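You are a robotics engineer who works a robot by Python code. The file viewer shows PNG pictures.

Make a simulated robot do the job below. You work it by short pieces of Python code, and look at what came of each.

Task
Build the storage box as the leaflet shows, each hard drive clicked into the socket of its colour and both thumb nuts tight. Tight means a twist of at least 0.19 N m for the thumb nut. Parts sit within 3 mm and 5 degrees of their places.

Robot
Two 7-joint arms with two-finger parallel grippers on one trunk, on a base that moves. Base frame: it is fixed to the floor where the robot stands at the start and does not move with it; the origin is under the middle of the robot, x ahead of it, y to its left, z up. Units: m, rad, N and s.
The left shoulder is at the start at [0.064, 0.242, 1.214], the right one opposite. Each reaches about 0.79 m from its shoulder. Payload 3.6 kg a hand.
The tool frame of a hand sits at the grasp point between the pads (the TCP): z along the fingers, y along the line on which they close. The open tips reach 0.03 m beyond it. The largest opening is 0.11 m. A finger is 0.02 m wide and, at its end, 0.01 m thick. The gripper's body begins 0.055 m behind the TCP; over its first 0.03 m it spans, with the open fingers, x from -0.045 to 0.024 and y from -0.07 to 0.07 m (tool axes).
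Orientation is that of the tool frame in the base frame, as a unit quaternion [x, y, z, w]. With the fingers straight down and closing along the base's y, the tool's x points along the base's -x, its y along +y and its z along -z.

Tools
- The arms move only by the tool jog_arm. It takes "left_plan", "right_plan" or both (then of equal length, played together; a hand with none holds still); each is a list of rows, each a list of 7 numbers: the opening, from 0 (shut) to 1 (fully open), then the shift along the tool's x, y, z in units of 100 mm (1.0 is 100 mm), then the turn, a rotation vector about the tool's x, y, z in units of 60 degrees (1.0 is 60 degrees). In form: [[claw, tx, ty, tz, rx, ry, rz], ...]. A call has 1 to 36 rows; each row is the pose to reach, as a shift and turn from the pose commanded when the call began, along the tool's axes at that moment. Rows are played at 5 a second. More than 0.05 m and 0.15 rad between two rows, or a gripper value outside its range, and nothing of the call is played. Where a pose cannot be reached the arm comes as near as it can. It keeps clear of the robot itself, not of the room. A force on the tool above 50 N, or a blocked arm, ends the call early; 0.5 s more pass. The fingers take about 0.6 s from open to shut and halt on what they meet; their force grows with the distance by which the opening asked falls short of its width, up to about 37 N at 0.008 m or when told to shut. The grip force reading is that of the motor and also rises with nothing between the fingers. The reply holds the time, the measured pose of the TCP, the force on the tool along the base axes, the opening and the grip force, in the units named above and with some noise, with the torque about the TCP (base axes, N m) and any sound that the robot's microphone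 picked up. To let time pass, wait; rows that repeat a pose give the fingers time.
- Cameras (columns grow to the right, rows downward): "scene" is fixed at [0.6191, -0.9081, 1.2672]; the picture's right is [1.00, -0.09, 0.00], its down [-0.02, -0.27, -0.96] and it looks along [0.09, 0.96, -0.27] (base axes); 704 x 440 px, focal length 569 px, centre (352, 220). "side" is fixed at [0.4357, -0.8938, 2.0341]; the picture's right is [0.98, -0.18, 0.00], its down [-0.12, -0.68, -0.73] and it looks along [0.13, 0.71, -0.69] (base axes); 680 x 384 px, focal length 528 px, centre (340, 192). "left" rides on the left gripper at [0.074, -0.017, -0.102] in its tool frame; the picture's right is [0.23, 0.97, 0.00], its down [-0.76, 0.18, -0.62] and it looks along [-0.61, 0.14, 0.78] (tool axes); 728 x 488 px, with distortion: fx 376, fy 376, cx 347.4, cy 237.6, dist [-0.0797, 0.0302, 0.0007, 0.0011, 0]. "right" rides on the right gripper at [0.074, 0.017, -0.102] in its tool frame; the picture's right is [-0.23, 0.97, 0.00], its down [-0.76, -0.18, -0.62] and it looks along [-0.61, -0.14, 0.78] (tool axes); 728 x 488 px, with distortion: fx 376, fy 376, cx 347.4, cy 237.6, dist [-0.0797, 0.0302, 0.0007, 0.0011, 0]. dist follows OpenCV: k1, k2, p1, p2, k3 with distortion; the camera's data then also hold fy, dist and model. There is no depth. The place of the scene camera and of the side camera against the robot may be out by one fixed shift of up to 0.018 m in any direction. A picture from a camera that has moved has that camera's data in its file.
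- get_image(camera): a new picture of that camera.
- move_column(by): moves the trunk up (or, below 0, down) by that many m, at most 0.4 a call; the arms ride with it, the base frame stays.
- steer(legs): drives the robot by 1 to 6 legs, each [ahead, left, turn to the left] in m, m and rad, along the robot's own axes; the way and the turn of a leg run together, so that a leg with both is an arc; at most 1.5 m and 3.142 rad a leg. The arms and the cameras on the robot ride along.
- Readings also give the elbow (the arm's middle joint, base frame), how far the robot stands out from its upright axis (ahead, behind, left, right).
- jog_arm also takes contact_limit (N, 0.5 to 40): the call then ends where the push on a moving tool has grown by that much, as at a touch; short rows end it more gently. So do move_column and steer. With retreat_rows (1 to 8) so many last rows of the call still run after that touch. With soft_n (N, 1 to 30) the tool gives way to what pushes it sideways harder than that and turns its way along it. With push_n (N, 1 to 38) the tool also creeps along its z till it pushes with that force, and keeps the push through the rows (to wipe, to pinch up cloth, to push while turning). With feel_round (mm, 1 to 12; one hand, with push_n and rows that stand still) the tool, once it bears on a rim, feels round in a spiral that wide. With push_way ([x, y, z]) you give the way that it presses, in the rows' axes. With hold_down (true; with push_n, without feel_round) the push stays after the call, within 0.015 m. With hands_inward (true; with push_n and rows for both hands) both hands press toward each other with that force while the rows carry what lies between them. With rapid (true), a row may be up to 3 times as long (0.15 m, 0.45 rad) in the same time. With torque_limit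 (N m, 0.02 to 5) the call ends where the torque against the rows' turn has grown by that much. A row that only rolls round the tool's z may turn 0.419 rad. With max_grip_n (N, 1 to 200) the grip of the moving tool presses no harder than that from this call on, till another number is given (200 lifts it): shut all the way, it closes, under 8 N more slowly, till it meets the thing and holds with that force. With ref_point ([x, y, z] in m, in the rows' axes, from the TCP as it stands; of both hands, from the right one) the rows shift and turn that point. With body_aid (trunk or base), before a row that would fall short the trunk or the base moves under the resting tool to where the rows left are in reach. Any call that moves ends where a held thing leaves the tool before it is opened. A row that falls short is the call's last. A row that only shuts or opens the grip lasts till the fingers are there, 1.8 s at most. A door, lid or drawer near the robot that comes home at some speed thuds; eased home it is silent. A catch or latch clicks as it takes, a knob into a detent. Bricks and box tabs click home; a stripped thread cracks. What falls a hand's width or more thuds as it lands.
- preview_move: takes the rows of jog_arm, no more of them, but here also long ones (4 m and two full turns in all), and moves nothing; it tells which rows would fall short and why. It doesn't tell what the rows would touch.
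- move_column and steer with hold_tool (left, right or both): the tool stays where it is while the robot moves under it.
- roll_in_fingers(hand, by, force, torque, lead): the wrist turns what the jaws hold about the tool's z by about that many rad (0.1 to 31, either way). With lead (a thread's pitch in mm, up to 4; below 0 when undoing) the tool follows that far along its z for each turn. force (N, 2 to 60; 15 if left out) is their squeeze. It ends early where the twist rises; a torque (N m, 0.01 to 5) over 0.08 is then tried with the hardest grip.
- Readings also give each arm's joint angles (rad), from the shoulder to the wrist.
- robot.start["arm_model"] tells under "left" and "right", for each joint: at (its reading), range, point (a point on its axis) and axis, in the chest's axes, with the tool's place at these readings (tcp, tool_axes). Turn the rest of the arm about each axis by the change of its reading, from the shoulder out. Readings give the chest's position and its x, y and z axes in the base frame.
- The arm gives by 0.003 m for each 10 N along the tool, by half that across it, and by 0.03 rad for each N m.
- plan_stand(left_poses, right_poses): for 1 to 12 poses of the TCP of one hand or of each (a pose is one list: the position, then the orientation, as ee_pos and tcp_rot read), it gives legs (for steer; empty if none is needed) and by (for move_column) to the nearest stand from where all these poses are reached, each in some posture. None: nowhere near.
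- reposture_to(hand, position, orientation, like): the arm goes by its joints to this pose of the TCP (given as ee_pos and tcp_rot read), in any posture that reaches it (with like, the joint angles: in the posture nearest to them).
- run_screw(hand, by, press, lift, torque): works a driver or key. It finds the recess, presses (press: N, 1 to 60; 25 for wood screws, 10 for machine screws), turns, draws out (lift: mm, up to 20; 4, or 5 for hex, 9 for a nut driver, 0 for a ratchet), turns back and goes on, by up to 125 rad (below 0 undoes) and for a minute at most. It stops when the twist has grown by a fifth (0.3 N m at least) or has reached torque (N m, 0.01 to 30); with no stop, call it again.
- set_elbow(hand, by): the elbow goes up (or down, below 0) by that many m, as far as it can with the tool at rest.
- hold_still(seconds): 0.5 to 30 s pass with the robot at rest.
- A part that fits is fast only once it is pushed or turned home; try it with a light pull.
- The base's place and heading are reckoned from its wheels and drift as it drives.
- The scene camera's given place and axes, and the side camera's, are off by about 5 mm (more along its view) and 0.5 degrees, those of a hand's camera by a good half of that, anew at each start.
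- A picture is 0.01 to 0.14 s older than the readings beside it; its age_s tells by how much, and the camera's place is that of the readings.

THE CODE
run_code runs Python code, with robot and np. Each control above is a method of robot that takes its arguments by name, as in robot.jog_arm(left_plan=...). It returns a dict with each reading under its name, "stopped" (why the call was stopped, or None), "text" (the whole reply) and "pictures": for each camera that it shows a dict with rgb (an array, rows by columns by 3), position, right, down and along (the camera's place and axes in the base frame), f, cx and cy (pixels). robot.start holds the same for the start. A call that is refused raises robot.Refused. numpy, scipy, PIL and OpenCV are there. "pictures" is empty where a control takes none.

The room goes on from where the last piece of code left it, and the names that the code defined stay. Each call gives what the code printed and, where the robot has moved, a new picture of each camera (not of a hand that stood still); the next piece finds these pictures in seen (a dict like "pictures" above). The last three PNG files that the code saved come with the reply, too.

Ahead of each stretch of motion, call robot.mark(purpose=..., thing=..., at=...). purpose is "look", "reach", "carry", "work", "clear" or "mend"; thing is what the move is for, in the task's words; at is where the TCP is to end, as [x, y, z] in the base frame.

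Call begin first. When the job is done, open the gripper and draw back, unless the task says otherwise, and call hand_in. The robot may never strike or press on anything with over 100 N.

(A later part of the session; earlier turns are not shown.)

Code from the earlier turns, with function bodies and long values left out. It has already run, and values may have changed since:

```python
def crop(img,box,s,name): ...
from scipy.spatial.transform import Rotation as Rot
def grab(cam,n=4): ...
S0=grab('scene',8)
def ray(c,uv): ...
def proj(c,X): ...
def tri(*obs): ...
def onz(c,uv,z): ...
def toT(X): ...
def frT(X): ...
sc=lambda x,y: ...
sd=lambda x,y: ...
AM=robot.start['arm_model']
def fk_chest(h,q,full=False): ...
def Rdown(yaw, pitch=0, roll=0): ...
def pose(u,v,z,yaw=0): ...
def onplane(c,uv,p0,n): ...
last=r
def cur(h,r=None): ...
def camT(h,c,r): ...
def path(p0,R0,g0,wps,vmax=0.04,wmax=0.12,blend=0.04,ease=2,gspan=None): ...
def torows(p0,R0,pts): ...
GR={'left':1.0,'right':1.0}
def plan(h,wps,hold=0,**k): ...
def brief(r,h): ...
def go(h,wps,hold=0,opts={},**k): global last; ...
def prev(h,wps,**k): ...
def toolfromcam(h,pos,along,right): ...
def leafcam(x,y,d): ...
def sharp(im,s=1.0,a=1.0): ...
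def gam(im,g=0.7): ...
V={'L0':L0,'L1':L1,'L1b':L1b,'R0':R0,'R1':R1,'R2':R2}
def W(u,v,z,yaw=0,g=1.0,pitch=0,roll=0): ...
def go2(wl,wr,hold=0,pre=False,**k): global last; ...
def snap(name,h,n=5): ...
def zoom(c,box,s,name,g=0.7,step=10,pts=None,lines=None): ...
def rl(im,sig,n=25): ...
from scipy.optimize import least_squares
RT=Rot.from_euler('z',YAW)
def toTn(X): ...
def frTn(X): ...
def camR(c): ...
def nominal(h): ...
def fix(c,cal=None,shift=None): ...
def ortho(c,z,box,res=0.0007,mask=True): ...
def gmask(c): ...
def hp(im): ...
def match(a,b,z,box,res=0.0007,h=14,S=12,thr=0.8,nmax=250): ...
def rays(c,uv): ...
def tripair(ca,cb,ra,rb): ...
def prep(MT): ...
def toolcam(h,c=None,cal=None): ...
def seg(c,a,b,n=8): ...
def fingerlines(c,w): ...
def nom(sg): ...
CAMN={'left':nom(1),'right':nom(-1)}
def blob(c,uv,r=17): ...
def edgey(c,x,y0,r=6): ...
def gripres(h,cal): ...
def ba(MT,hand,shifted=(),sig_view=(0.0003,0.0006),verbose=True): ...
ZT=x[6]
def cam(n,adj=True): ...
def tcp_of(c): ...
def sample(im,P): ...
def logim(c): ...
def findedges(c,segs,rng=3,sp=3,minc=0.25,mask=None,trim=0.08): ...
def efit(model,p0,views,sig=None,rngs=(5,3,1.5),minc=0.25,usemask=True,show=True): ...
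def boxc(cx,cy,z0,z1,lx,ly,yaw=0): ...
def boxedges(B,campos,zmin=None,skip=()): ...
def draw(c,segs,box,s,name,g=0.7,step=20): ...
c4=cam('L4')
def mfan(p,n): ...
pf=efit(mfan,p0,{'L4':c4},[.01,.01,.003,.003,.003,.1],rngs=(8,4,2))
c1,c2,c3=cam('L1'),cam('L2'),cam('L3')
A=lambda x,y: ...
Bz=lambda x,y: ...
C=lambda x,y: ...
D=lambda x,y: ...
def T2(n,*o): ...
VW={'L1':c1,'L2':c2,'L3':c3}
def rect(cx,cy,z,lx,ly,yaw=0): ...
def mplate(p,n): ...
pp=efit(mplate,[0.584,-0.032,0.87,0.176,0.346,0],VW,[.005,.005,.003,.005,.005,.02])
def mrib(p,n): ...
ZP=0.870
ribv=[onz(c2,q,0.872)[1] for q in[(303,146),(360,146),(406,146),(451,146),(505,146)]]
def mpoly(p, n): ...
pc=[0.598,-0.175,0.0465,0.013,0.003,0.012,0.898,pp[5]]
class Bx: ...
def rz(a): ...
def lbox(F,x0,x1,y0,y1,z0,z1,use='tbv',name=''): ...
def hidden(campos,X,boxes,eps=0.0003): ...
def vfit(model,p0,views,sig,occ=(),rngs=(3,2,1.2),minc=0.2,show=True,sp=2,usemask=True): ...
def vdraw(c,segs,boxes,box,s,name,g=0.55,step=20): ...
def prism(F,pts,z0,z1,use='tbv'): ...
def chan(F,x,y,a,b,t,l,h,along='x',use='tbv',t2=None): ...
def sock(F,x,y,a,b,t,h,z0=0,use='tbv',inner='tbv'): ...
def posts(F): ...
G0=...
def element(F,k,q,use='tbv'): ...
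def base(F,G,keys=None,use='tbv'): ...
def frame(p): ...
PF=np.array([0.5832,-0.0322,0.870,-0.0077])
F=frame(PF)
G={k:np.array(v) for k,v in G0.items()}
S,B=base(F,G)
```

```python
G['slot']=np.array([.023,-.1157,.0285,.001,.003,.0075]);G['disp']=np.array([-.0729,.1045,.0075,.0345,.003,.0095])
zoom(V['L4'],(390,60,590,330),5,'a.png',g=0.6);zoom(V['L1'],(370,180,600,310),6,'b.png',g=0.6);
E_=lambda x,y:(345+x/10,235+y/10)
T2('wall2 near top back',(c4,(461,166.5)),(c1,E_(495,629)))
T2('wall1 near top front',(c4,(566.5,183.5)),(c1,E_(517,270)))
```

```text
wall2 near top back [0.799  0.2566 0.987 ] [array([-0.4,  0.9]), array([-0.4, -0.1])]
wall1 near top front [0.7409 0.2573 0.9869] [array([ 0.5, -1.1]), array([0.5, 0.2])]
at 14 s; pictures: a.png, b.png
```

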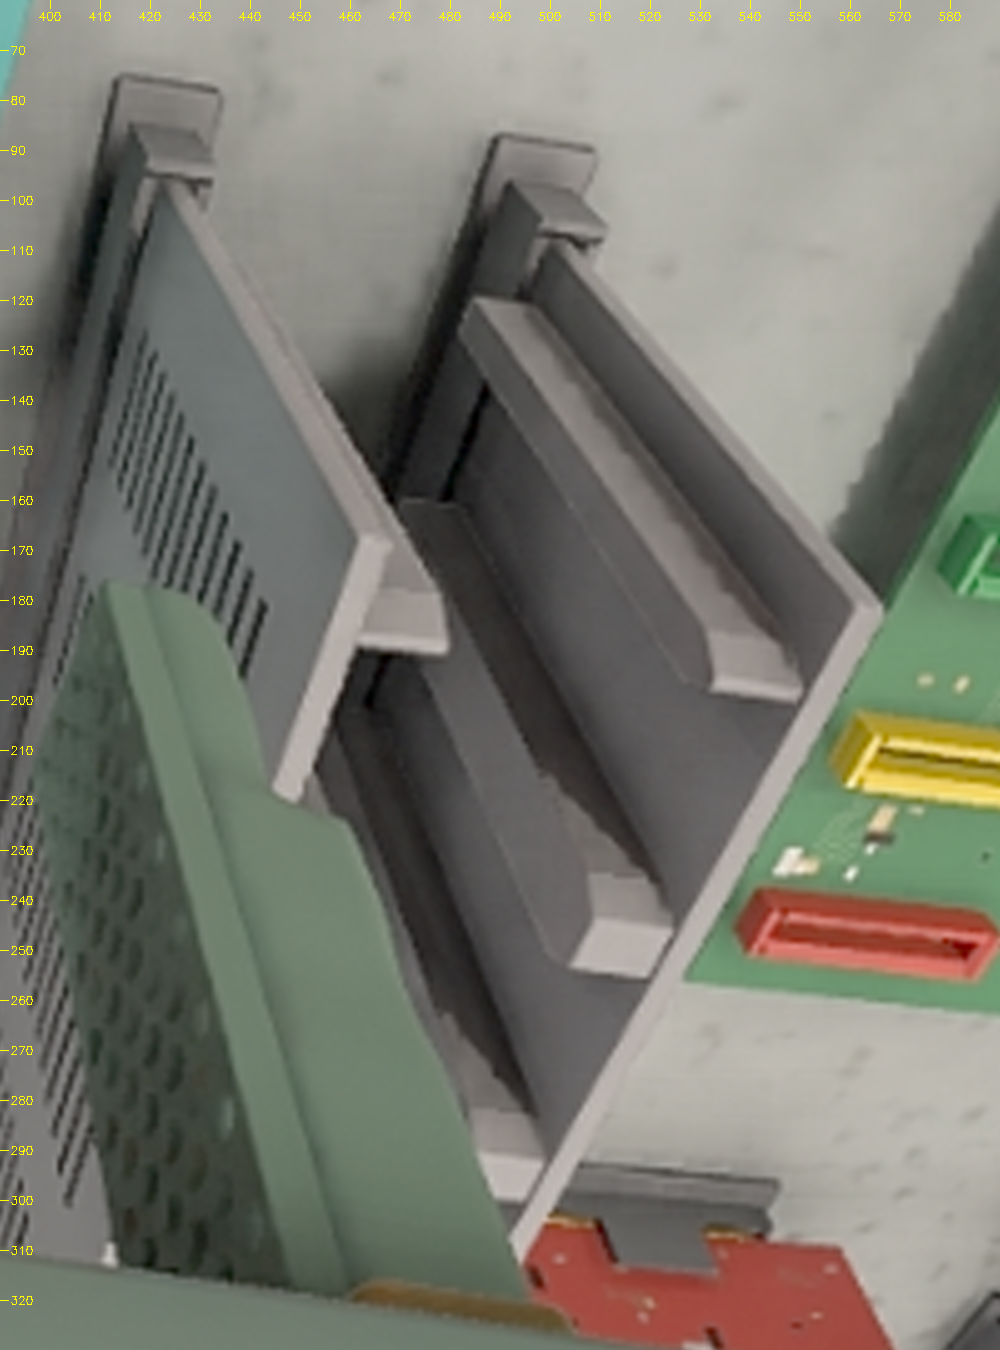

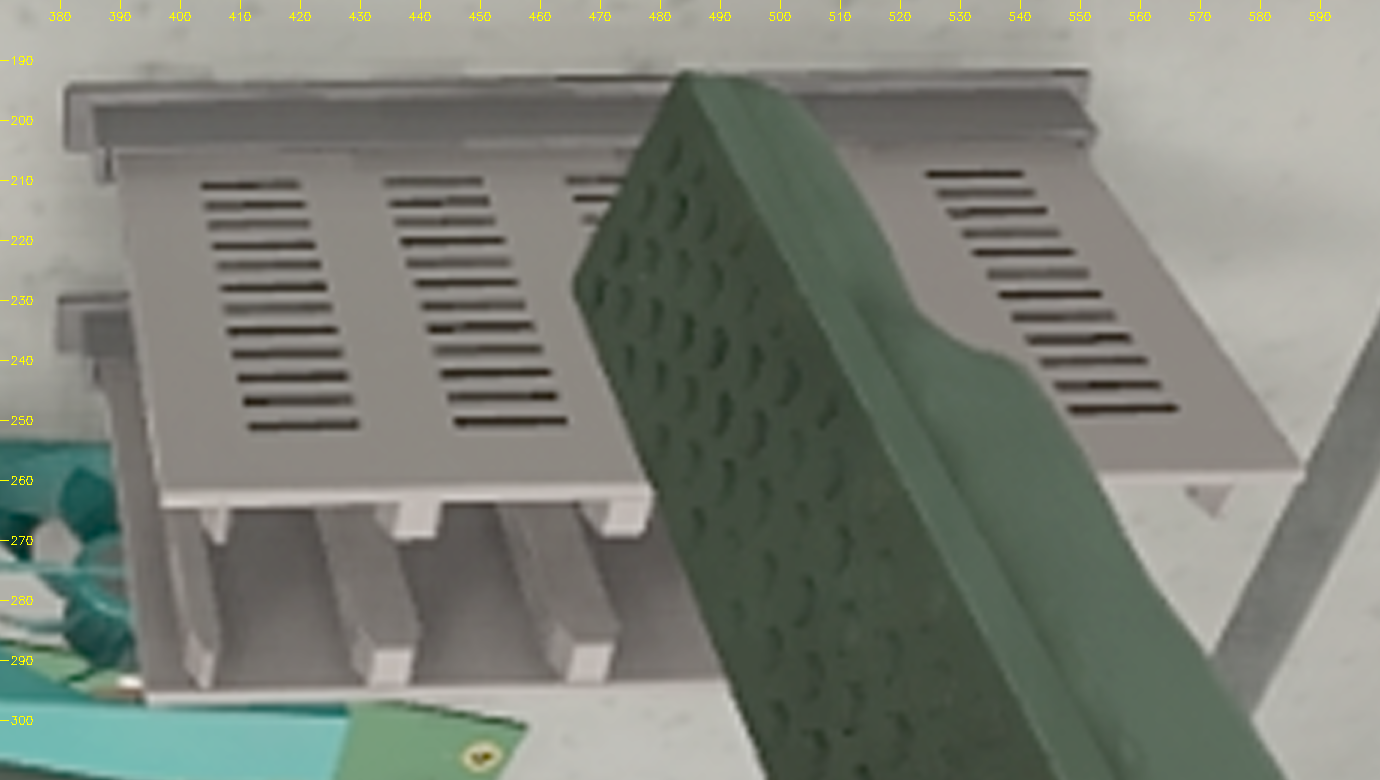

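```python
def RD(yaw,pitch=0,roll=0): return Rdown(np.radians(yaw),np.radians(pitch),np.radians(roll))   # table frame
ST={};LOG=[]
def upd(h,r=None):
    c=r['pictures'].get(h) if r is not None else None
    if c is None: c=robot.get_image(camera=h)['pictures'][h]
    c=dict(c);c['hand']=h;ST[h]=tcp_of(c);return ST[h]
upd('left');upd('right')
def ypr(R):
    e=(Rot.from_quat([0,1,0,0]).inv()*R)
    a=e.as_euler('ZYX',degrees=True);return np.array([-a[0],a[1],a[2]])
def T(u,v,z,yaw=0,w=None,pitch=0,roll=0): return (np.array([u,v,z],float),RD(yaw,pitch,roll),w)
def mkrows(h,segs,hold=0,**k):
    """segs: list of legs; a leg is a list of waypoints (pos,Rot,width), a float (grip to that width), or (leg,kwargs)"""
    p0,R0=ST[h];p,R,g=p0,R0,GR[h];pts=[]
    for leg in segs:
        kk=dict(k)
        if isinstance(leg,(int,float)): g=min(1,leg/0.11);pts.append((p,R,g));continue
        if isinstance(leg,tuple): kk.update(leg[1]);leg=leg[0]
        wps=[];gg=g
        for w in leg:
            if w[2] is not None: gg=min(1,w[2]/0.11)
            wps.append((w[0],w[1],gg))
        pts+=path(p,R,g,wps,**kk);p,R,g=wps[-1]
    pts+=[pts[-1]]*hold
    return torows(p0,R0,pts),pts
def report(h,r,tgt=None):
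    p,R=ST[h];s=f"t={r['time_s']} {h} p={np.round(p*1e3,1)} ypr={ypr(R).round(2)} F={toTn(r[h+'_wrist_force']).round(1)} M={toTn(r[h+'_moment']).round(2)} w={r[h+'_width']} gf={r[h+'_gripper_force']} stopped={r['stopped']}"
    if tgt is not None: s+=f"\n   miss mm={np.round((p-tgt[0])*1e3,2)} mrad={np.round((R*tgt[1].inv()).as_rotvec()*1e3,1)} ee-cam={np.round((toTn(r[h+'_ee_pos'])-p)*1e3,1)}"
    print(s)
    ex=[l for l in r['text'].split('\n') if not l.startswith(('time_s','left_ee','left_tcp','left_wrist_force:','left_moment:','left_width','left_gripper','left_joint a','left_elbow','right_ee','right_tcp','right_wrist_force:','right_moment:','right_width','right_gripper','right_joint a','right_elbow','trunk travel','robot x','stands out','chest ','left joints allow','right joints allow'))]
    if ex: print('  ',ex)
def mv(h,segs,hold=0,opts={},pre=False,**k):
    global last
    rows,pts=mkrows(h,segs,hold,**k)
    if pre:
        t=robot.preview_move(**{h+'_plan':rows})['text'];print(len(rows),t);return 'every row is in reach' in t
    r=robot.jog_arm(**{h+'_plan':rows},**opts);last=r;GR[h]=rows[-1][0];upd(h,r);report(h,r,pts[-1]);LOG.append((h,pts[-1],ST[h]));return r
def mark(purpose,thing,p): robot.mark(purpose=purpose,thing=thing,at=[round(float(t),4) for t in frTn(np.array(p,float))])
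def snap(name,h='left',n=4):
    c=grab(h,n);c['hand']=h;c['width']=last[h+'_width'];V[name]=c;return c
print(ST['left'][0],ypr(ST['left'][1]))
yf=90+np.degrees(pf[5]);tg=T(pf[0],pf[1],0.956,yf)
segs=[[T(pf[0],pf[1],1.0,yf),tg],0.0]
if mv('left',segs,pre=True,vmax=0.025,blend=0.015):
    mark('reach','fan',tg[0])
    mv('left',segs,hold=1,vmax=0.025,blend=0.015)
    snap('L5')
```

```text
[0.8555 0.2533 1.051 ] [84.1032 -0.0879  0.3475]
7 every row is in reach
t=16.6 left p=[850.8 261.6 958.1] ypr=[84.08 -0.2  -0.03] F=[-0.6 -1.2  0. ] M=[-0.01 -0.01 -0.02] w=0.0242 gf=37.3 stopped=None
   miss mm=[-2.03 -0.44  2.06] mrad=[ 3.5  0.1 -1.5] ee-cam=[-0.2 -0.2 -0.4]
   ['left_mean force: [-0.21, -0.27, 0.21]', 'right_mean force: [0.24, 0.01, -0.04]']
at 17 s; pictures: scene, left, side
```

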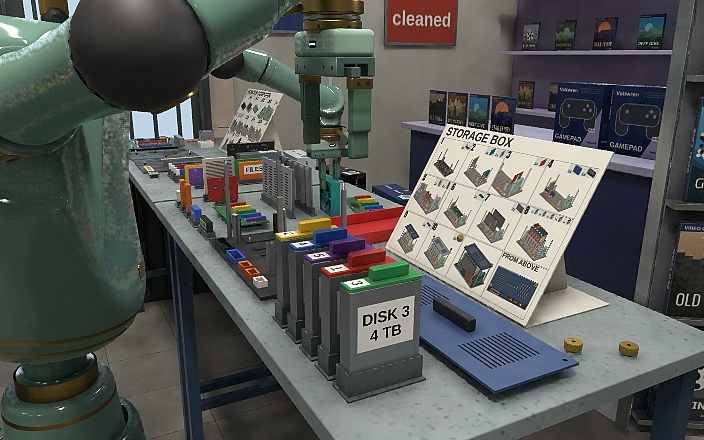

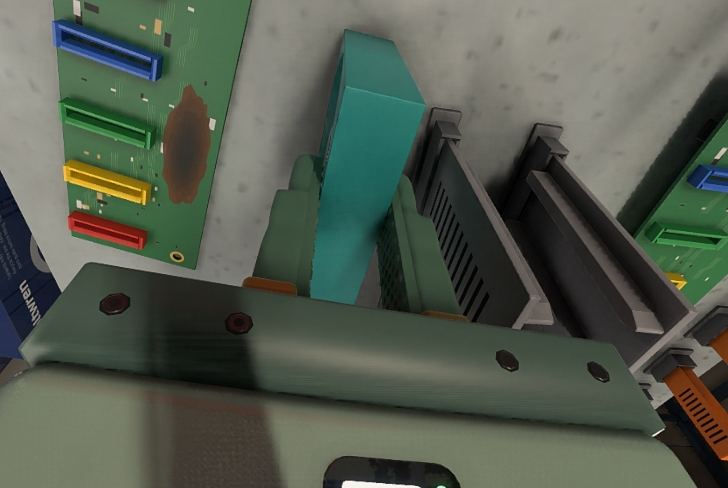

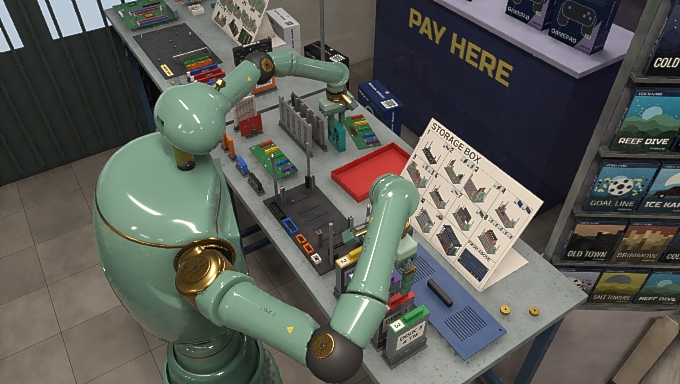

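```python
def toolview(n):
    c=V[n];return toolcam(c['hand'],c)
def partbox(p,dims):
    """p: centre (tool frame) and small rotation; the box axes are the tool's"""
    R=Rot.from_rotvec(p[3:6]).as_matrix();return Bx(p[:3],np.array(dims)/2,R)
def inhand(n,p0,dims,sig=None,extra=None,rngs=(5,3,1.5),box=(250,0,480,330),name='a.png',s=3.5,use='tbv'):
    c=toolview(n);w=c['width']
    occ=[Bx([0,sg*(w/2+0.008),-0.01],[0.0115,0.008,0.041]) for sg in(-1,1)]+[Bx([0,0,-0.08],[0.025,0.055,0.0255])]
    def m(p):
        b=partbox(p,dims);b.use=use;return b.edges(),[b]
    p=vfit(m,p0,{n:c},sig or [.003,.001,.003,.02,.03,.02],occ=occ,rngs=rngs,usemask=False)
    if name: vdraw(c,m(p)[0],m(p)[1]+occ,box,s,name,g=0.7)
    return p
p,R=ST['left'];ctr=R.inv().apply(np.array([pf[0],pf[1],ZT+0.046])-p);print(ctr)
ih=inhand('L5',[ctr[0],0,ctr[2],0,0,0],[.092,.025,.092])
```

```text
[-0.0005 -0.002   0.0536]
fit [-0.07 -0.24 51.79  4.2   2.38 -0.42] 
  sd [0.08 0.07 0.39 1.22 0.73 1.39] n 138 mad px 0.27
at 17 s; pictures: a.png
```

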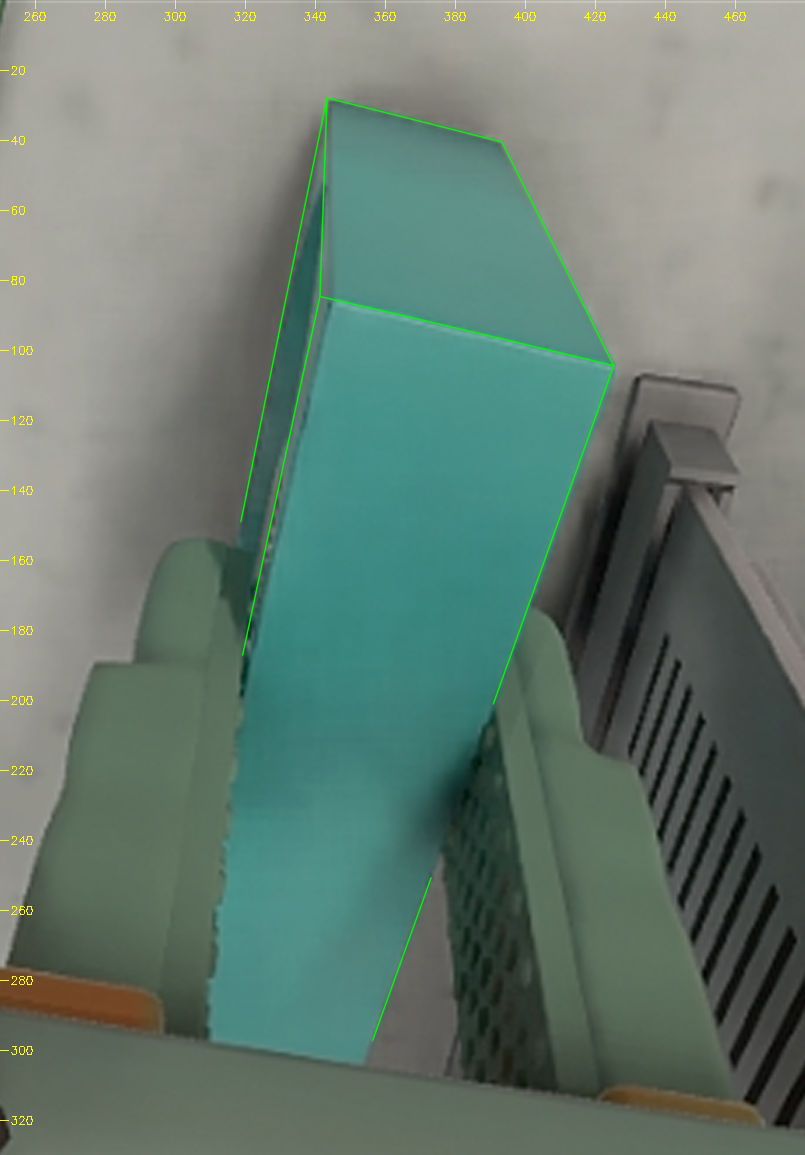

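```python
def gripboxes(h,w):
    sg=-1 if h=='left' else 1;B=[]
    def ab(x0,x1,y0,y1,z0,z1,n): B.append(Bx([(x0+x1)/2,(y0+y1)/2,(z0+z1)/2],[abs(x1-x0)/2,abs(y1-y0)/2,abs(z1-z0)/2],name=n))
    for s in(-1,1):
        ab(-.0105,.0105,s*w/2,s*(w/2+.0105),.008,.031,'tip');ab(-.0125,.0125,s*w/2,s*(w/2+.017),-.04,.008,'finger');ab(-.015,.015,s*(w/2-.001),s*(w/2+.02),-.056,-.038,'mount')
    ab(-.0245,.0245,-.056,.056,-.105,-.055,'body');ab(-.046,-.024,-.03,.03,-.10,-.056,'sidebox')
    for a in(0,np.pi/8*2): B.append(Bx([0,0,-.125],[.0335,.0335,.022],rz(a),name='wrist'))
    B.append(Bx([0,0,-.195],[.045,.045,.05],name='wristball'))
    t,M=CAMN[h];B.append(Bx(t+M.apply([0,0,-.012]),[.014,.014,.014],M.as_matrix(),name='camera'))
    B.append(Bx([.055,sg*.013,-.122],[.025,.005,.009],rz(sg*0.23),name='camarm'))
    return B
def place(B,p,R):
    M=R.as_matrix() if isinstance(R,Rot) else R
    return [Bx(p+M@b.c,b.h,M@b.R,b.use,b.name) for b in B]
S1=seen['scene']
def fixedcam(c):
    d=dict(c);d.update(position=toTn(c['position']),right=toTn(c['right']),down=toTn(c['down']),along=toTn(c['along']));return d
pR,RR=tcp_of(V['R0'])
sc0=fixedcam(S0);sc0['cx']-=0.5;sc0['cy']-=0.5
B=place(gripboxes('right',0.11),pR+np.array([0.002,0,0.005]),RR)
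vdraw(sc0,[e for b in B for e in b.edges()],B,(50,0,270,200),5,'a.png',g=0.8)
pR,RR=tcp_of(V['R1'])
B=place(gripboxes('right',0.11),pR+np.array([0.002,0,0.005]),RR)
sc1=dict(sc0);sc1['rgb']=S1['rgb'];pR,RR=ST['right']
B=place(gripboxes('right',0.11),pR+np.array([0.002,0,0.005]),RR)
vdraw(sc1,[e for b in B for e in b.edges()],B,(220,0,420,200),5,'b.png',g=0.8);
```

```text
at 17 s; pictures: a.png, b.png
```

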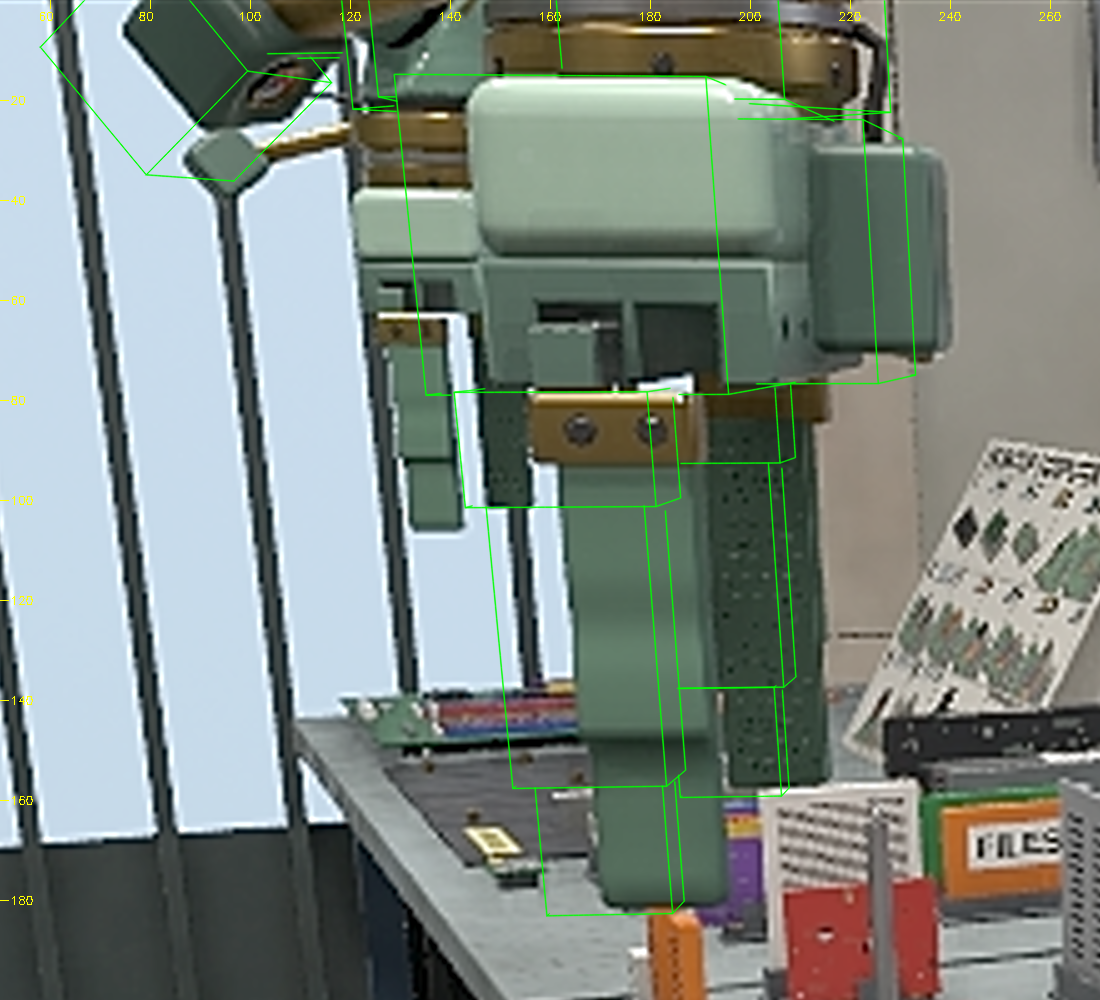

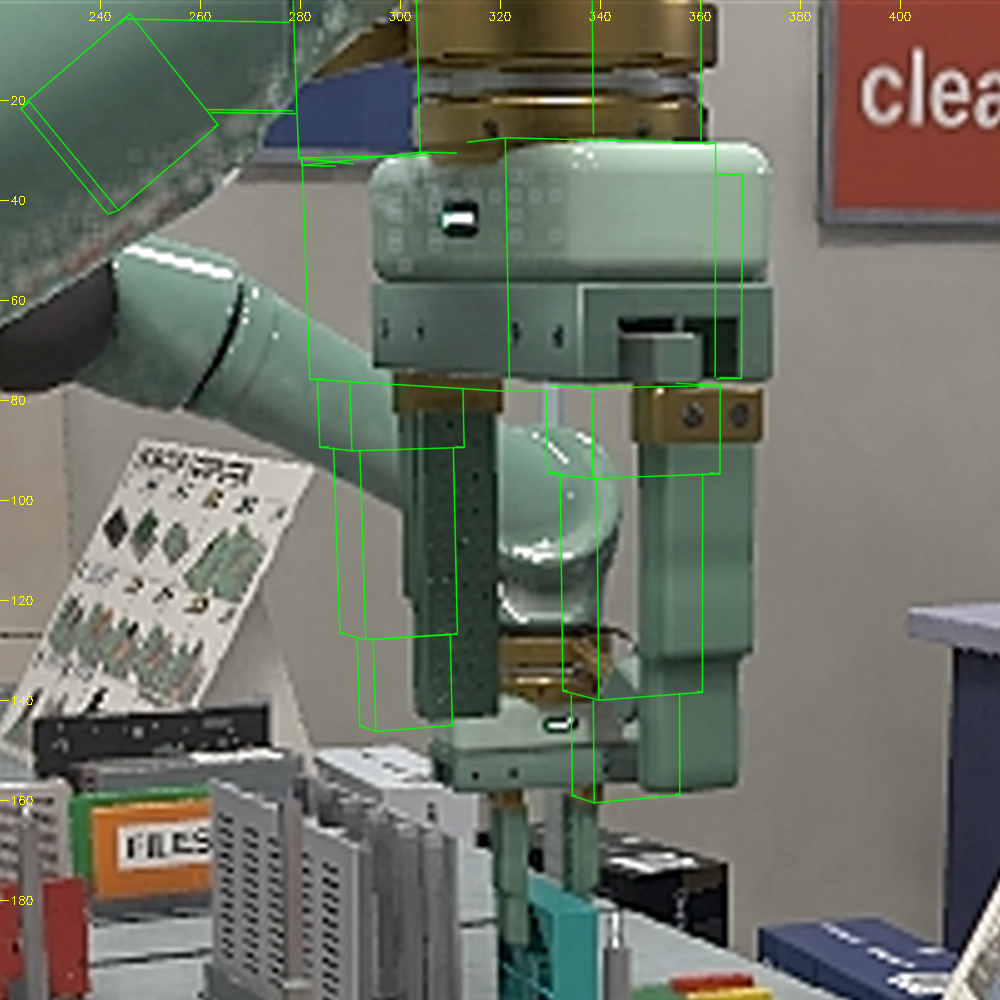

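```python
def surf(b,step=0.006):
    P=[]
    for a,c in Bx(b.c,b.h,b.R).edges():
        n=max(2,int(np.linalg.norm(c-a)/step)+1);P.append(np.linspace(a,c,n))
    return np.concatenate(P)
def sdf(b,X):
    q=np.abs((X-b.c)@b.R)-b.h;return np.linalg.norm(np.maximum(q,0),axis=1)+np.minimum(q.max(1),0)
def bdist(a,b):
    if not hasattr(a,'_s'): a._s=surf(a,0.003)
    if not hasattr(b,'_s'): b._s=surf(b,0.003)
    return min(sdf(a,b._s).min(),sdf(b,a._s).min())
ENV={}
def setbase():
    F=frame(PF)
    for k in G: ENV['s_'+k]=element(F,k,G[k])[1]
    ENV['posts']=[lbox(F,x-.005,x+.005,y-.005,y+.005,0,.167) for x in(-.045,.075) for y in(-.161,.161)]+[lbox(F,x-.002,x+.002,y-.002,y+.002,.16,.179) for x,y in((-.045,.161),(.075,-.161))]
    ENV['plate']=[lbox(F,-.09,.09,-.175,.175,-.012,0)]
setbase();I3=(np.zeros(3),np.eye(3))
ENV['table']=[lbox(I3,.455,1.05,-.66,.58,.82,ZT)]
ENV['wall1']=[lbox(I3,.738,.756,.255,.477,ZT,.988)];ENV['wall2']=[lbox(I3,.784,.802,.255,.477,ZT,.988)]
ENV['tray']=[lbox(I3,.74,1.0,-.02,.14,ZT,.89)]
ENV['drives']=[lbox(I3,.495,.61,-.55,-.27,ZT,1.03)]
ENV['filter']=[lbox(I3,.575,.672,.515,.53,ZT,.995)];ENV['red']=[lbox(I3,.575,.668,.458,.472,ZT,.95)]
ENV['front']=[lbox(I3,.5,.525,.17,.52,ZT,.955)];ENV['board']=[lbox(I3,.57,.66,.19,.39,ZT,.892)]
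ENV['leaflet']=[Bx([.9,-.275,1.0],[.003,.215,.152],Rot.from_euler('y',np.radians(30)).as_matrix())]
HELD={'left':[],'right':[]}
def clear(h,pts,skip=(),hskip=(),sub=2,top=4,start=None):
    prev_=start or (ST[h][0],ST[h][1],GR[h]);best={}
    for n,q in enumerate(pts):
        for s in range(1,sub+1):
            f=s/sub;p=prev_[0]*(1-f)+q[0]*f;R=prev_[1]*Rot.from_rotvec(f*(prev_[1].inv()*q[1]).as_rotvec());g=prev_[2]*(1-f)+q[2]*f
            w=max(g*0.11,HW.get(h,0))
            for b in place(gripboxes(h,w)+HELD[h],p,R):
                for k,L in ENV.items():
                    if k in skip or (b.name=='held' and k in hskip): continue
                    for e in L:
                        if sdf(e,b.c[None])[0]-np.linalg.norm(b.h)>0.025: continue
                        d=bdist(b,e)
                        if d<best.get((b.name,k),(1,))[0]: best[b.name,k]=(d,n)
        prev_=q
    out=sorted(best.items(),key=lambda t:t[1][0])[:top]
    print('clearance:',[(k,round(v[0]*1e3,1),v[1]) for k,v in out]);return out[0][1][0] if out else 1
HW={'left':0.025}
HELD['left']=[Bx([-.0003,0,.0536],[.046,.0125,.046],name='held')]
def PT(x,y,z): o,R=frame(PF);return o+R@np.array([x,y,z])
YP=np.degrees(PF[3])
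tf=PT(G['fan'][0],G['fan'][1],0.046+0.0536);print(tf)
segs=[[T(.851,.2616,1.0,84),T(.83,.20,1.06,75),T(.72,0.0,1.08,35),T(.61,-.12,1.065,YP),T(tf[0],tf[1],1.025,YP)],([T(tf[0],tf[1],1.004,YP)],dict(vmax=0.015,ease=1))]
rows,pts=mkrows('left',segs);clear('left',pts,skip=('table',));mv('left',segs,pre=True)
clear('left',[(tf,RD(YP),0.04/.11)],hskip=('s_fan','plate'),start=(tf+[0,0,.04],RD(YP),0.04/.11))
```

```text
[ 0.5971 -0.175   0.9696]
clearance: [(('held', 's_fan'), np.float64(7.4), 20), (('held', 'posts'), np.float64(8.7), 17), (('sidebox', 'posts'), np.float64(16.3), 20), (('finger', 'wall2'), np.float64(16.7), 1)]
21 left hand would fall short: row 14, 15, 16, 17, 18, 19, 20, 21 (row 14: joint 1, 2 at its end (1 is at the shoulder); short by 0.023 m and 0.087 rad; another posture of the arm reaches the last pose; with body_aid the robot looks for a place from which the rows are in reach)
clearance: [(('held', 'posts'), np.float64(8.7), 0), (('sidebox', 'posts'), np.float64(9.0), 0), (('held', 's_slot'), np.float64(10.5), 0), (('held', 'table'), np.float64(11.6), 0)]
at 17 s; pictures: scene, side
```

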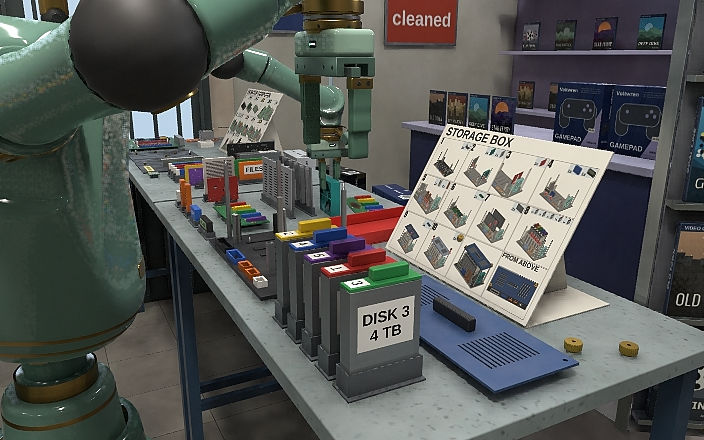

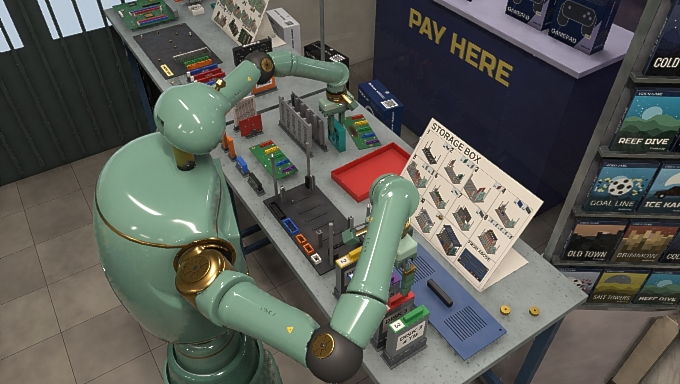

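```python
def chest(r=None):
    r=r or last;return toTn(np.array(r['chest position'])),RT.inv().as_matrix()@np.array(r['chest axes']).T
def fkT(h,q,ch=None):
    Cp,CR=ch or chest();p,R,pts,ax=fk_chest(h,q,True);return Cp+CR@p,CR@R,Cp+pts@CR.T,ax@CR.T
def ik(h,p,R,q0,ch=None,elbz=None,w0=0.002):
    lo,hi=np.array(AM[h]['range']).T;Rm=R.as_matrix();q0=np.clip(q0,lo+1e-3,hi-1e-3);ch=ch or chest()
    def res(q):
        P,M,pts,_=fkT(h,q,ch);r=[P-p,0.2*Rot.from_matrix(Rm.T@M).as_rotvec(),w0*(q-q0)]
        if elbz is not None: r.append([0.1*(pts[3,2]-elbz)])
        return np.concatenate(r)
    s=least_squares(res,q0,bounds=(lo,hi),max_nfev=60);return s.x,np.linalg.norm(s.fun[:6])
q=np.array(last['left_joint angles']);print(q,toTn(last['left_elbow']),last['right_joint angles'])
def flip(q):
    q=q.copy();q[0]+=np.pi;q[1]=np.pi-q[1];q[2]-=np.pi;return q
print(flip(q),fkT('left',flip(q))[0],fkT('left',q)[0])
tests={'fanpl':T(.597,-.175,.97,0),'fanhi':T(.62,-.1,1.2,0),'filpick':T(.62,.52,.99,0),'filpl':T(.6,.114,.99,0),'disp':T(.512,.21,.91,-90),'disp+':T(.512,.21,.91,90),'white':T(.512,.5,.91,-90),'white+':T(.512,.5,.91,90),'whitepl':T(.51,-.158,.91,-90),'whitepl+':T(.51,-.158,.91,90),'wall':T(.8,.365,.99,90),'wallpl':T(.65,-.01,1.1,90),'wallpl-':T(.65,-.01,1.1,-90)}
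for k,t in tests.items():
    for ez in(1.2,1.32):
        qq,e=ik('left',t[0],t[1],flip(q) if True else q,elbz=ez);print(k,qq.round(2),round(e*1e3,1),fkT('left',qq)[2][3])
```

```text
[-1.131  2.463  0.387  0.86   2.845 -1.29   1.88 ] [0.5848 0.256  1.2608] [2.025, 1.04, -1.408, 1.915, -2.224, 2.48, 2.857]
[ 2.0106  0.6786 -2.7546  0.86    2.845  -1.29    1.88  ] [0.85   0.2621 0.9584] [0.85   0.262  0.9584]
fanpl [ 1.7   0.26 -1.72  1.71  2.07 -1.71  2.23] 0.0 [0.6085 0.111  1.2032]
fanpl [ 2.12  0.08 -2.24  1.71  2.29 -1.1   1.91] 0.0 [0.5798 0.0655 1.3202]
fanhi [ 1.87  0.42 -1.2   1.7   2.86 -2.6   2.68] 1.5 [0.603  0.1634 1.2682]
fanhi [ 2.11  0.47 -1.51  1.7   2.74 -2.19  2.31] 0.1 [0.5841 0.1799 1.3254]
filpick [ 1.86  1.79 -1.78  1.37  2.13 -1.84  0.43] 0.1 [0.34   0.4486 1.196 ]
filpick [ 0.28  1.95 -0.83  1.38  2.49 -1.25  0.07] 0.2 [0.3775 0.4249 1.3067]
filpl [ 1.71  1.24 -1.69  2.27  2.06 -1.79  1.85] 0.0 [0.4937 0.382  1.2062]
filpl [ 2.45  1.04 -2.57  2.27  2.02 -1.31  1.66] 0.2 [0.5011 0.3545 1.3068]
disp [ 1.76  1.68 -2.12  2.48  1.62 -1.53 -0.01] 0.1 [0.368  0.4432 1.1926]
disp [-0.29  2.01 -0.33  2.48  1.42 -0.92  0.02] 0.2 [0.4429 0.3957 1.3114]
disp+ [ 1.3   1.71 -1.68  2.45  1.62 -1.4   3.  ] 11.8 [0.364  0.4445 1.2105]
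disp+ [-0.1   1.92 -0.45  2.45  1.54 -0.99  3.  ] 11.3 [0.4185 0.4144 1.2934]
white [ 1.7   2.08 -1.92  1.73  1.93 -1.46 -1.24] 0.1 [0.2447 0.4475 1.1978]
white [ 0.7   2.03 -1.45  1.73  2.19 -0.87 -1.52] 0.2 [0.316  0.4365 1.3035]
white+ [ 1.69  2.08 -1.91  1.73  1.94 -1.45  1.9 ] 0.1 [0.2454 0.4477 1.1998]
white+ [ 0.63  2.03 -1.42  1.73  2.22 -0.84  1.59] 0.1 [0.3227 0.4342 1.309 ]
whitepl [ 1.71  0.21 -1.94  1.97  1.85 -1.45  0.89] 0.0 [0.6067 0.0954 1.201 ]
whitepl [ 2.12 -0.06 -2.35  1.97  1.97 -0.81  0.67] 0.0 [0.5674 0.0248 1.317 ]
whitepl+ [ 2.38 -0.34 -2.57  1.93  2.75 -0.46  3.  ] 25.3 [ 0.4973 -0.0388  1.3709]
whitepl+ [ 2.39 -0.35 -2.57  1.94  2.76 -0.45  3.  ] 25.1 [ 0.4936 -0.0407  1.3732]
wall [ 1.74  1.16 -1.75  1.01  2.2  -1.76  2.22] 0.1 [0.512  0.3659 1.2092]
wall [ 2.16  1.04 -2.57  1.02  2.52 -1.45  2.02] 0.3 [0.5232 0.3475 1.2639]
wallpl [ 2.6   0.48 -2.51  1.91  2.63 -1.23  3.  ] 3.5 [0.5179 0.2137 1.4169]
wallpl [ 2.61  0.47 -2.52  1.92  2.63 -1.22  3.  ] 1.6 [0.5159 0.211  1.42  ]
wallpl- [ 1.64  0.74 -1.23  1.92  2.53 -2.38  0.77] 0.0 [0.5857 0.2588 1.2042]
wallpl- [ 2.2   0.74 -1.94  1.92  2.44 -1.72  0.31] 0.0 [0.5611 0.2638 1.3199]
at 17 s; pictures: none, as the robot has not moved
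```

```python
def simjoint(h,qa,qb,n=11):
    pa=fkT(h,qa)[0];pb=fkT(h,qb)[0]
    for f in np.linspace(0,1,n):
        qq=qa+(qb-qa)*f;P,M,pts,_=fkT(h,qq);d=pb-pa;t=np.clip((P-pa)@d/(d@d+1e-9),0,1)
        print(round(f,2),P,'dev %.3f'%np.linalg.norm(P-pa-t*d),'tilt %.0f'%np.degrees(np.arccos(-M[2,2])),'yaw %.0f'%ypr(Rot.from_matrix(M))[0],'elb',pts[3])
def follow(h,pts,q):
    out=[]
    for p,R,g in pts: q,e=ik(h,p,R,q);out.append((q,e))
    return out
for A_,B_,ez in [(T(.66,.28,1.19,40),T(.60,-.05,1.19,0),1.25),(T(.63,.27,1.19,40),T(.60,.12,1.19,10),1.25)]:
    rows,pts=mkrows('left',[[T(.851,.2616,1.03,84),T(.83,.262,1.12,80),A_]])
    qa=follow('left',pts,q)[-1][0]
    qb,e=ik('left',B_[0],B_[1],np.array([1.9,0.7,-1.6,1.9,2.4,-1.9,2.0]),elbz=ez)
    print(qa.round(2),qb.round(2),e);simjoint('left',qa,qb)
```

```text
[ 0.13  2.07  0.13  1.77  2.71 -1.93  1.82] [ 1.9   0.6  -1.24  1.9   2.86 -2.49  2.62] 0.00048468205410496753
code36:6: RuntimeWarning: invalid value encountered in arccos
  print(round(f,2),P,'dev %.3f'%np.linalg.norm(P-pa-t*d),'tilt %.0f'%np.degrees(np.arccos(-M[2,2])),'yaw %.0f'%ypr(Rot.from_matrix(M))[0],'elb',pts[3])
0.0 [0.66 0.28 1.19] dev 0.000 tilt nan yaw 40 elb [0.3945 0.3939 1.3613]
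0.1 [0.6462 0.2939 1.1683] dev 0.029 tilt 7 yaw 44 elb [0.3813 0.419  1.3196]
0.2 [0.6394 0.2878 1.1436] dev 0.051 tilt 15 yaw 46 elb [0.3814 0.4329 1.2745]
0.3 [0.6392 0.2639 1.1224] dev 0.070 tilt 21 yaw 44 elb [0.3949 0.4351 1.2315]
0.4 [0.643  0.2259 1.1093] dev 0.081 tilt 26 yaw 39 elb [0.4202 0.4262 1.1959]
0.5 [0.6471 0.1784 1.1067] dev 0.083 tilt 29 yaw 32 elb [0.4541 0.4069 1.1719]
0.6 [0.6481 0.1264 1.1142] dev 0.077 tilt 29 yaw 25 elb [0.4923 0.3788 1.1627]
0.7 [0.6437 0.0745 1.1295] dev 0.064 tilt 26 yaw 18 elb [0.5298 0.3439 1.1693]
0.8 [0.6333 0.0262 1.1493] dev 0.045 tilt 20 yaw 11 elb [0.5618 0.3042 1.1913]
0.9 [ 0.6179 -0.0158  1.1701] dev 0.023 tilt 11 yaw 5 elb [0.5839 0.2618 1.2265]
1.0 [ 0.6001 -0.05    1.1897] dev 0.000 tilt nan yaw -0 elb [0.5928 0.2186 1.2711]
[ 0.28  2.08  0.02  1.9   2.73 -1.92  1.88] [ 2.32  1.17 -1.69  2.11  2.86 -2.31  2.26] 0.0013270734255449788
0.0 [0.63 0.27 1.19] dev 0.000 tilt nan yaw 40 elb [0.3722 0.4005 1.3629]
0.1 [0.6159 0.2835 1.1778] dev 0.023 tilt 5 yaw 43 elb [0.3554 0.4202 1.3326]
0.2 [0.6069 0.2834 1.1627] dev 0.038 tilt 11 yaw 43 elb [0.3494 0.4336 1.2998]
0.3 [0.603  0.2714 1.1488] dev 0.049 tilt 15 yaw 41 elb [0.3541 0.4407 1.2684]
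0.4 [0.6029 0.2504 1.1393] dev 0.055 tilt 19 yaw 37 elb [0.3682 0.4417 1.2421]
0.5 [0.6045 0.224  1.1357] dev 0.056 tilt 21 yaw 32 elb [0.3894 0.4374 1.2241]
0.6 [0.6061 0.1956 1.1383] dev 0.052 tilt 21 yaw 27 elb [0.4147 0.4286 1.2165]
0.7 [0.6065 0.1686 1.1461] dev 0.043 tilt 19 yaw 21 elb [0.4404 0.4166 1.2203]
0.8 [0.6053 0.1457 1.1578] dev 0.032 tilt 14 yaw 17 elb [0.4631 0.4025 1.2353]
0.9 [0.603  0.1291 1.1723] dev 0.017 tilt 8 yaw 13 elb [0.4794 0.3876 1.2603]
1.0 [0.6003 0.12   1.1892] dev 0.000 tilt nan yaw 10 elb [0.4866 0.3728 1.293 ]
at 17 s; pictures: none, as the robot has not moved
```

```python
def reposture(h,t,like):
    global last
    r=robot.reposture_to(hand=h,position=[float(a) for a in frTn(t[0])],orientation=[float(a) for a in (RT*t[1]).as_quat()],like=[float(a) for a in like])
    last=r;upd(h);report(h,r,t);print(r[h+'_joint angles'],toTn(r[h+'_elbow']));return r
segs=[[T(.851,.2616,1.03,84),T(.82,.262,1.13,76),T(.68,.27,1.235,40)]]
rows,pts=mkrows('left',segs);clear('left',pts,skip=('table',))
if mv('left',segs,pre=True):
    mark('carry','fan',tf)
    mv('left',segs)
    print(last['left_joint angles'],toTn(last['left_elbow']))
    B_=T(.60,-.03,1.23,0);qb,e=ik('left',B_[0],B_[1],np.array([2.0,0.7,-1.5,1.9,2.6,-2.1,2.3]),elbz=1.34);print(qb,e)
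    simjoint('left',np.array(last['left_joint angles']),qb,7)
```

```text
clearance: [(('held', 'wall2'), np.float64(15.6), 4), (('finger', 'wall2'), np.float64(18.3), 1), (('mount', 'wall2'), np.float64(21.1), 0), (('tip', 'wall2'), np.float64(22.7), 2)]
12 every row is in reach
t=20.2 left p=[ 681.   272.5 1234.4] ypr=[40.04  0.18  0.07] F=[ 0.2  0.3 -1. ] M=[-0.02 -0.01  0.04] w=0.0242 gf=36.2 stopped=None
   miss mm=[ 1.01  2.51 -0.55] mrad=[-3.   1.6  0.7] ee-cam=[ 0.2 -0.5 -0.3]
[-0.105, 2.037, 0.508, 1.595, 2.838, -2.231, 2.004] [0.4259 0.3862 1.3499]
[ 2.3064  0.6727 -1.6331  1.8616  2.8623 -2.1491  2.2253] 0.001376520464421529
0.0 [0.6804 0.273  1.2355] dev 0.000 tilt nan yaw 40 elb [0.4241 0.3863 1.3517]
0.17 [0.6549 0.3117 1.1978] dev 0.060 tilt 13 yaw 47 elb [0.3885 0.4266 1.2906]
0.33 [0.6553 0.2777 1.1552] dev 0.084 tilt 26 yaw 43 elb [0.4008 0.4336 1.2222]
0.5 [0.666  0.1912 1.145 ] dev 0.089 tilt 34 yaw 29 elb [0.4526 0.4088 1.183 ]
0.67 [0.6597 0.0897 1.1694] dev 0.068 tilt 33 yaw 15 elb [0.5161 0.3613 1.1961]
0.83 [0.6306 0.0089 1.2034] dev 0.033 tilt 20 yaw 4 elb [0.5569 0.3041 1.2613]
1.0 [ 0.6002 -0.0301  1.2293] dev 0.000 tilt nan yaw 0 elb [0.5491 0.2488 1.3571]
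at 20 s; pictures: scene, left, side
```

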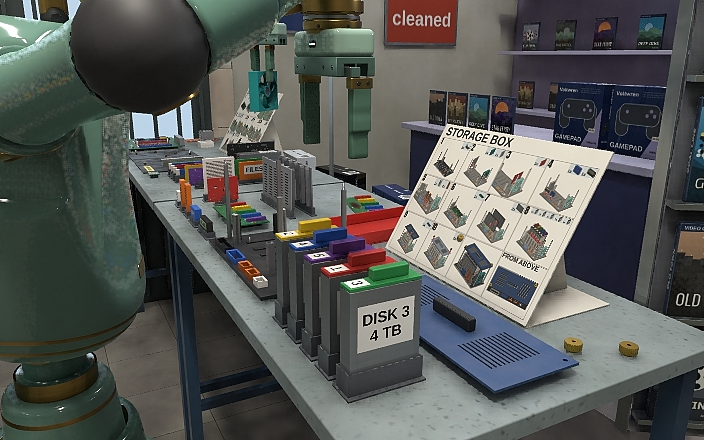

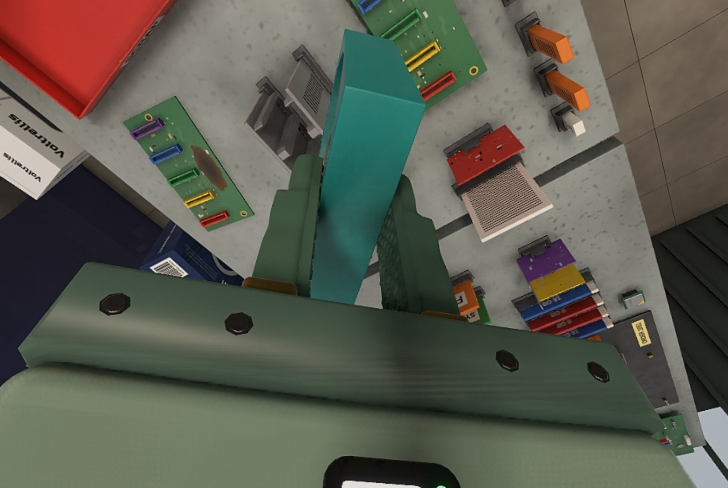

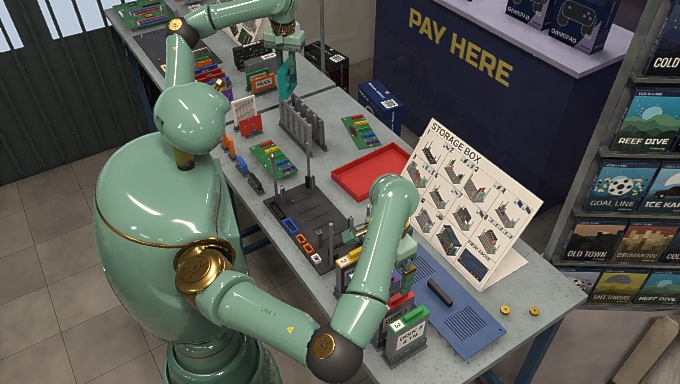

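```python
snap('L6')
B_=T(.60,0.02,1.225,0);qb,e=ik('left',B_[0],B_[1],np.array([2.2,0.8,-1.6,1.9,2.6,-2.1,2.3]),elbz=1.35);print(qb,e)
try: reposture('left',B_,qb)
except robot.Refused as ex: print('refused',ex)
```

```text
[ 2.4471  0.8162 -1.7999  1.9526  2.8623 -2.0825  2.0798] 0.0012855089517901036
refused it found no way there; nothing moved
at 20 s; pictures: scene, side
```

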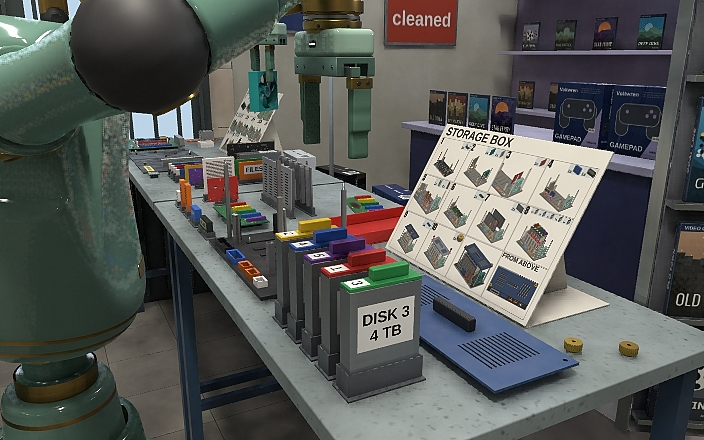

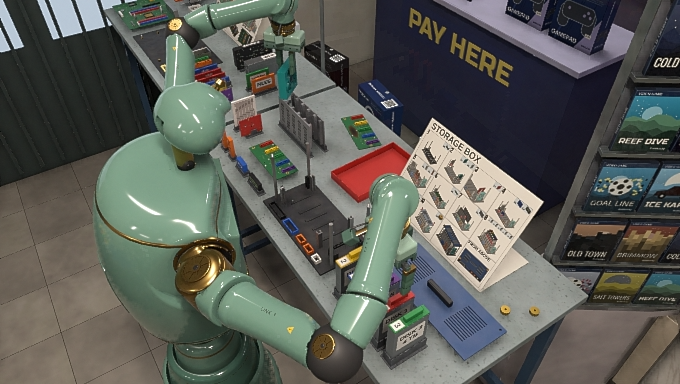

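```python
qa=np.array(last['left_joint angles'])
def jpts(h,qa,qb,n=13):
    out=[]
    for f in np.linspace(0,1,n)[1:]:
        P,M,_,_=fkT(h,qa+(qb-qa)*f);out.append((P,Rot.from_matrix(M),GR[h]))
    return out
for t in [(.72,.0,1.12,10),(.72,.05,1.14,15),(.62,-.03,1.16,0),(.70,-.03,1.12,5),(.66,-.03,1.14,0),(.73,.1,1.13,20)]:
    for ez in(1.22,1.28):
        B_=T(*t);qb,e=ik('left',B_[0],B_[1],np.array([1.9,0.7,-1.5,1.6,2.5,-2.1,2.3]),elbz=ez);pts=jpts('left',qa,qb)
        print(t,ez,qb.round(2),round(e*1e3,1),'minz',min(p[0][2] for p in pts).round(3),'tilt',max(np.degrees(np.arccos(min(1,-p[1].as_matrix()[2,2]))) for p in pts).round(0),end=' ');clear('left',pts,top=2,sub=1)
```

```text
(0.72, 0.0, 1.12, 10) 1.22 [ 1.72  0.69 -1.27  1.61  2.51 -2.4   2.28] 0.0 minz 1.062 tilt 24.0 clearance: [(('held', 'posts'), np.float64(-11.0), 7), (('held', 'wall1'), np.float64(22.9), 5)]
(0.72, 0.0, 1.12, 10) 1.28 [ 1.99  0.71 -1.66  1.61  2.47 -2.04  2.02] 0.0 minz 1.064 tilt 28.0 clearance: [(('held', 'posts'), np.float64(-7.9), 6), (('tip', 'posts'), np.float64(22.7), 7)]
(0.72, 0.05, 1.14, 15) 1.22 [ 1.72  0.81 -1.21  1.65  2.63 -2.54  2.39] 0.0 minz 1.083 tilt 21.0 clearance: [(('held', 'posts'), np.float64(-9.3), 8), (('held', 'wall1'), np.float64(25.7), 6)]
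(0.72, 0.05, 1.14, 15) 1.28 [ 2.02  0.84 -1.63  1.65  2.54 -2.14  2.09] 0.0 minz 1.083 tilt 25.0 clearance: [(('held', 'posts'), np.float64(-12.4), 7), (('held', 'wall1'), np.float64(25.1), 5)]
(0.62, -0.03, 1.16, 0) 1.22 [ 1.72  0.64 -1.12  1.92  2.86 -2.65  2.69] 0.1 minz 1.099 tilt 26.0 clearance: [(('held', 'posts'), np.float64(-12.3), 7)]
(0.62, -0.03, 1.16, 0) 1.28 [ 1.97  0.7  -1.43  1.92  2.67 -2.23  2.33] 0.0 minz 1.107 tilt 28.0 clearance: [(('held', 'posts'), np.float64(-12.3), 6)]
(0.7, -0.03, 1.12, 5) 1.22 [ 1.71  0.63 -1.27  1.66  2.52 -2.4   2.29] 0.0 minz 1.061 tilt 25.0 clearance: [(('held', 'posts'), np.float64(-11.1), 7), (('tip', 'posts'), np.float64(22.0), 8)]
(0.7, -0.03, 1.12, 5) 1.28 [ 1.97  0.66 -1.63  1.66  2.48 -2.03  2.03] 0.0 minz 1.065 tilt 29.0 clearance: [(('held', 'posts'), np.float64(-12.5), 6), (('tip', 'posts'), np.float64(14.2), 7)]
(0.66, -0.03, 1.14, 0) 1.22 [ 1.71  0.65 -1.2   1.8   2.68 -2.52  2.44] 0.0 minz 1.08 tilt 25.0 clearance: [(('held', 'posts'), np.float64(-12.4), 7), (('tip', 'posts'), np.float64(19.8), 7)]
(0.66, -0.03, 1.14, 0) 1.28 [ 1.97  0.69 -1.54  1.8   2.56 -2.13  2.13] 0.0 minz 1.086 tilt 28.0 clearance: [(('held', 'posts'), np.float64(-12.3), 6), (('tip', 'posts'), np.float64(19.8), 7)]
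(0.73, 0.1, 1.13, 20) 1.22 [ 1.72  0.93 -1.24  1.65  2.57 -2.47  2.3 ] 0.0 minz 1.085 tilt 18.0 clearance: [(('held', 'posts'), np.float64(-1.0), 9), (('held', 'wall1'), np.float64(21.0), 7)]
(0.73, 0.1, 1.13, 20) 1.28 [ 2.07  0.95 -1.73  1.65  2.51 -2.09  2.02] 0.0 minz 1.08 tilt 23.0 clearance: [(('held', 'posts'), np.float64(-6.9), 8), (('held', 'wall1'), np.float64(24.1), 6)]
at 20 s; pictures: none, as the robot has not moved
```

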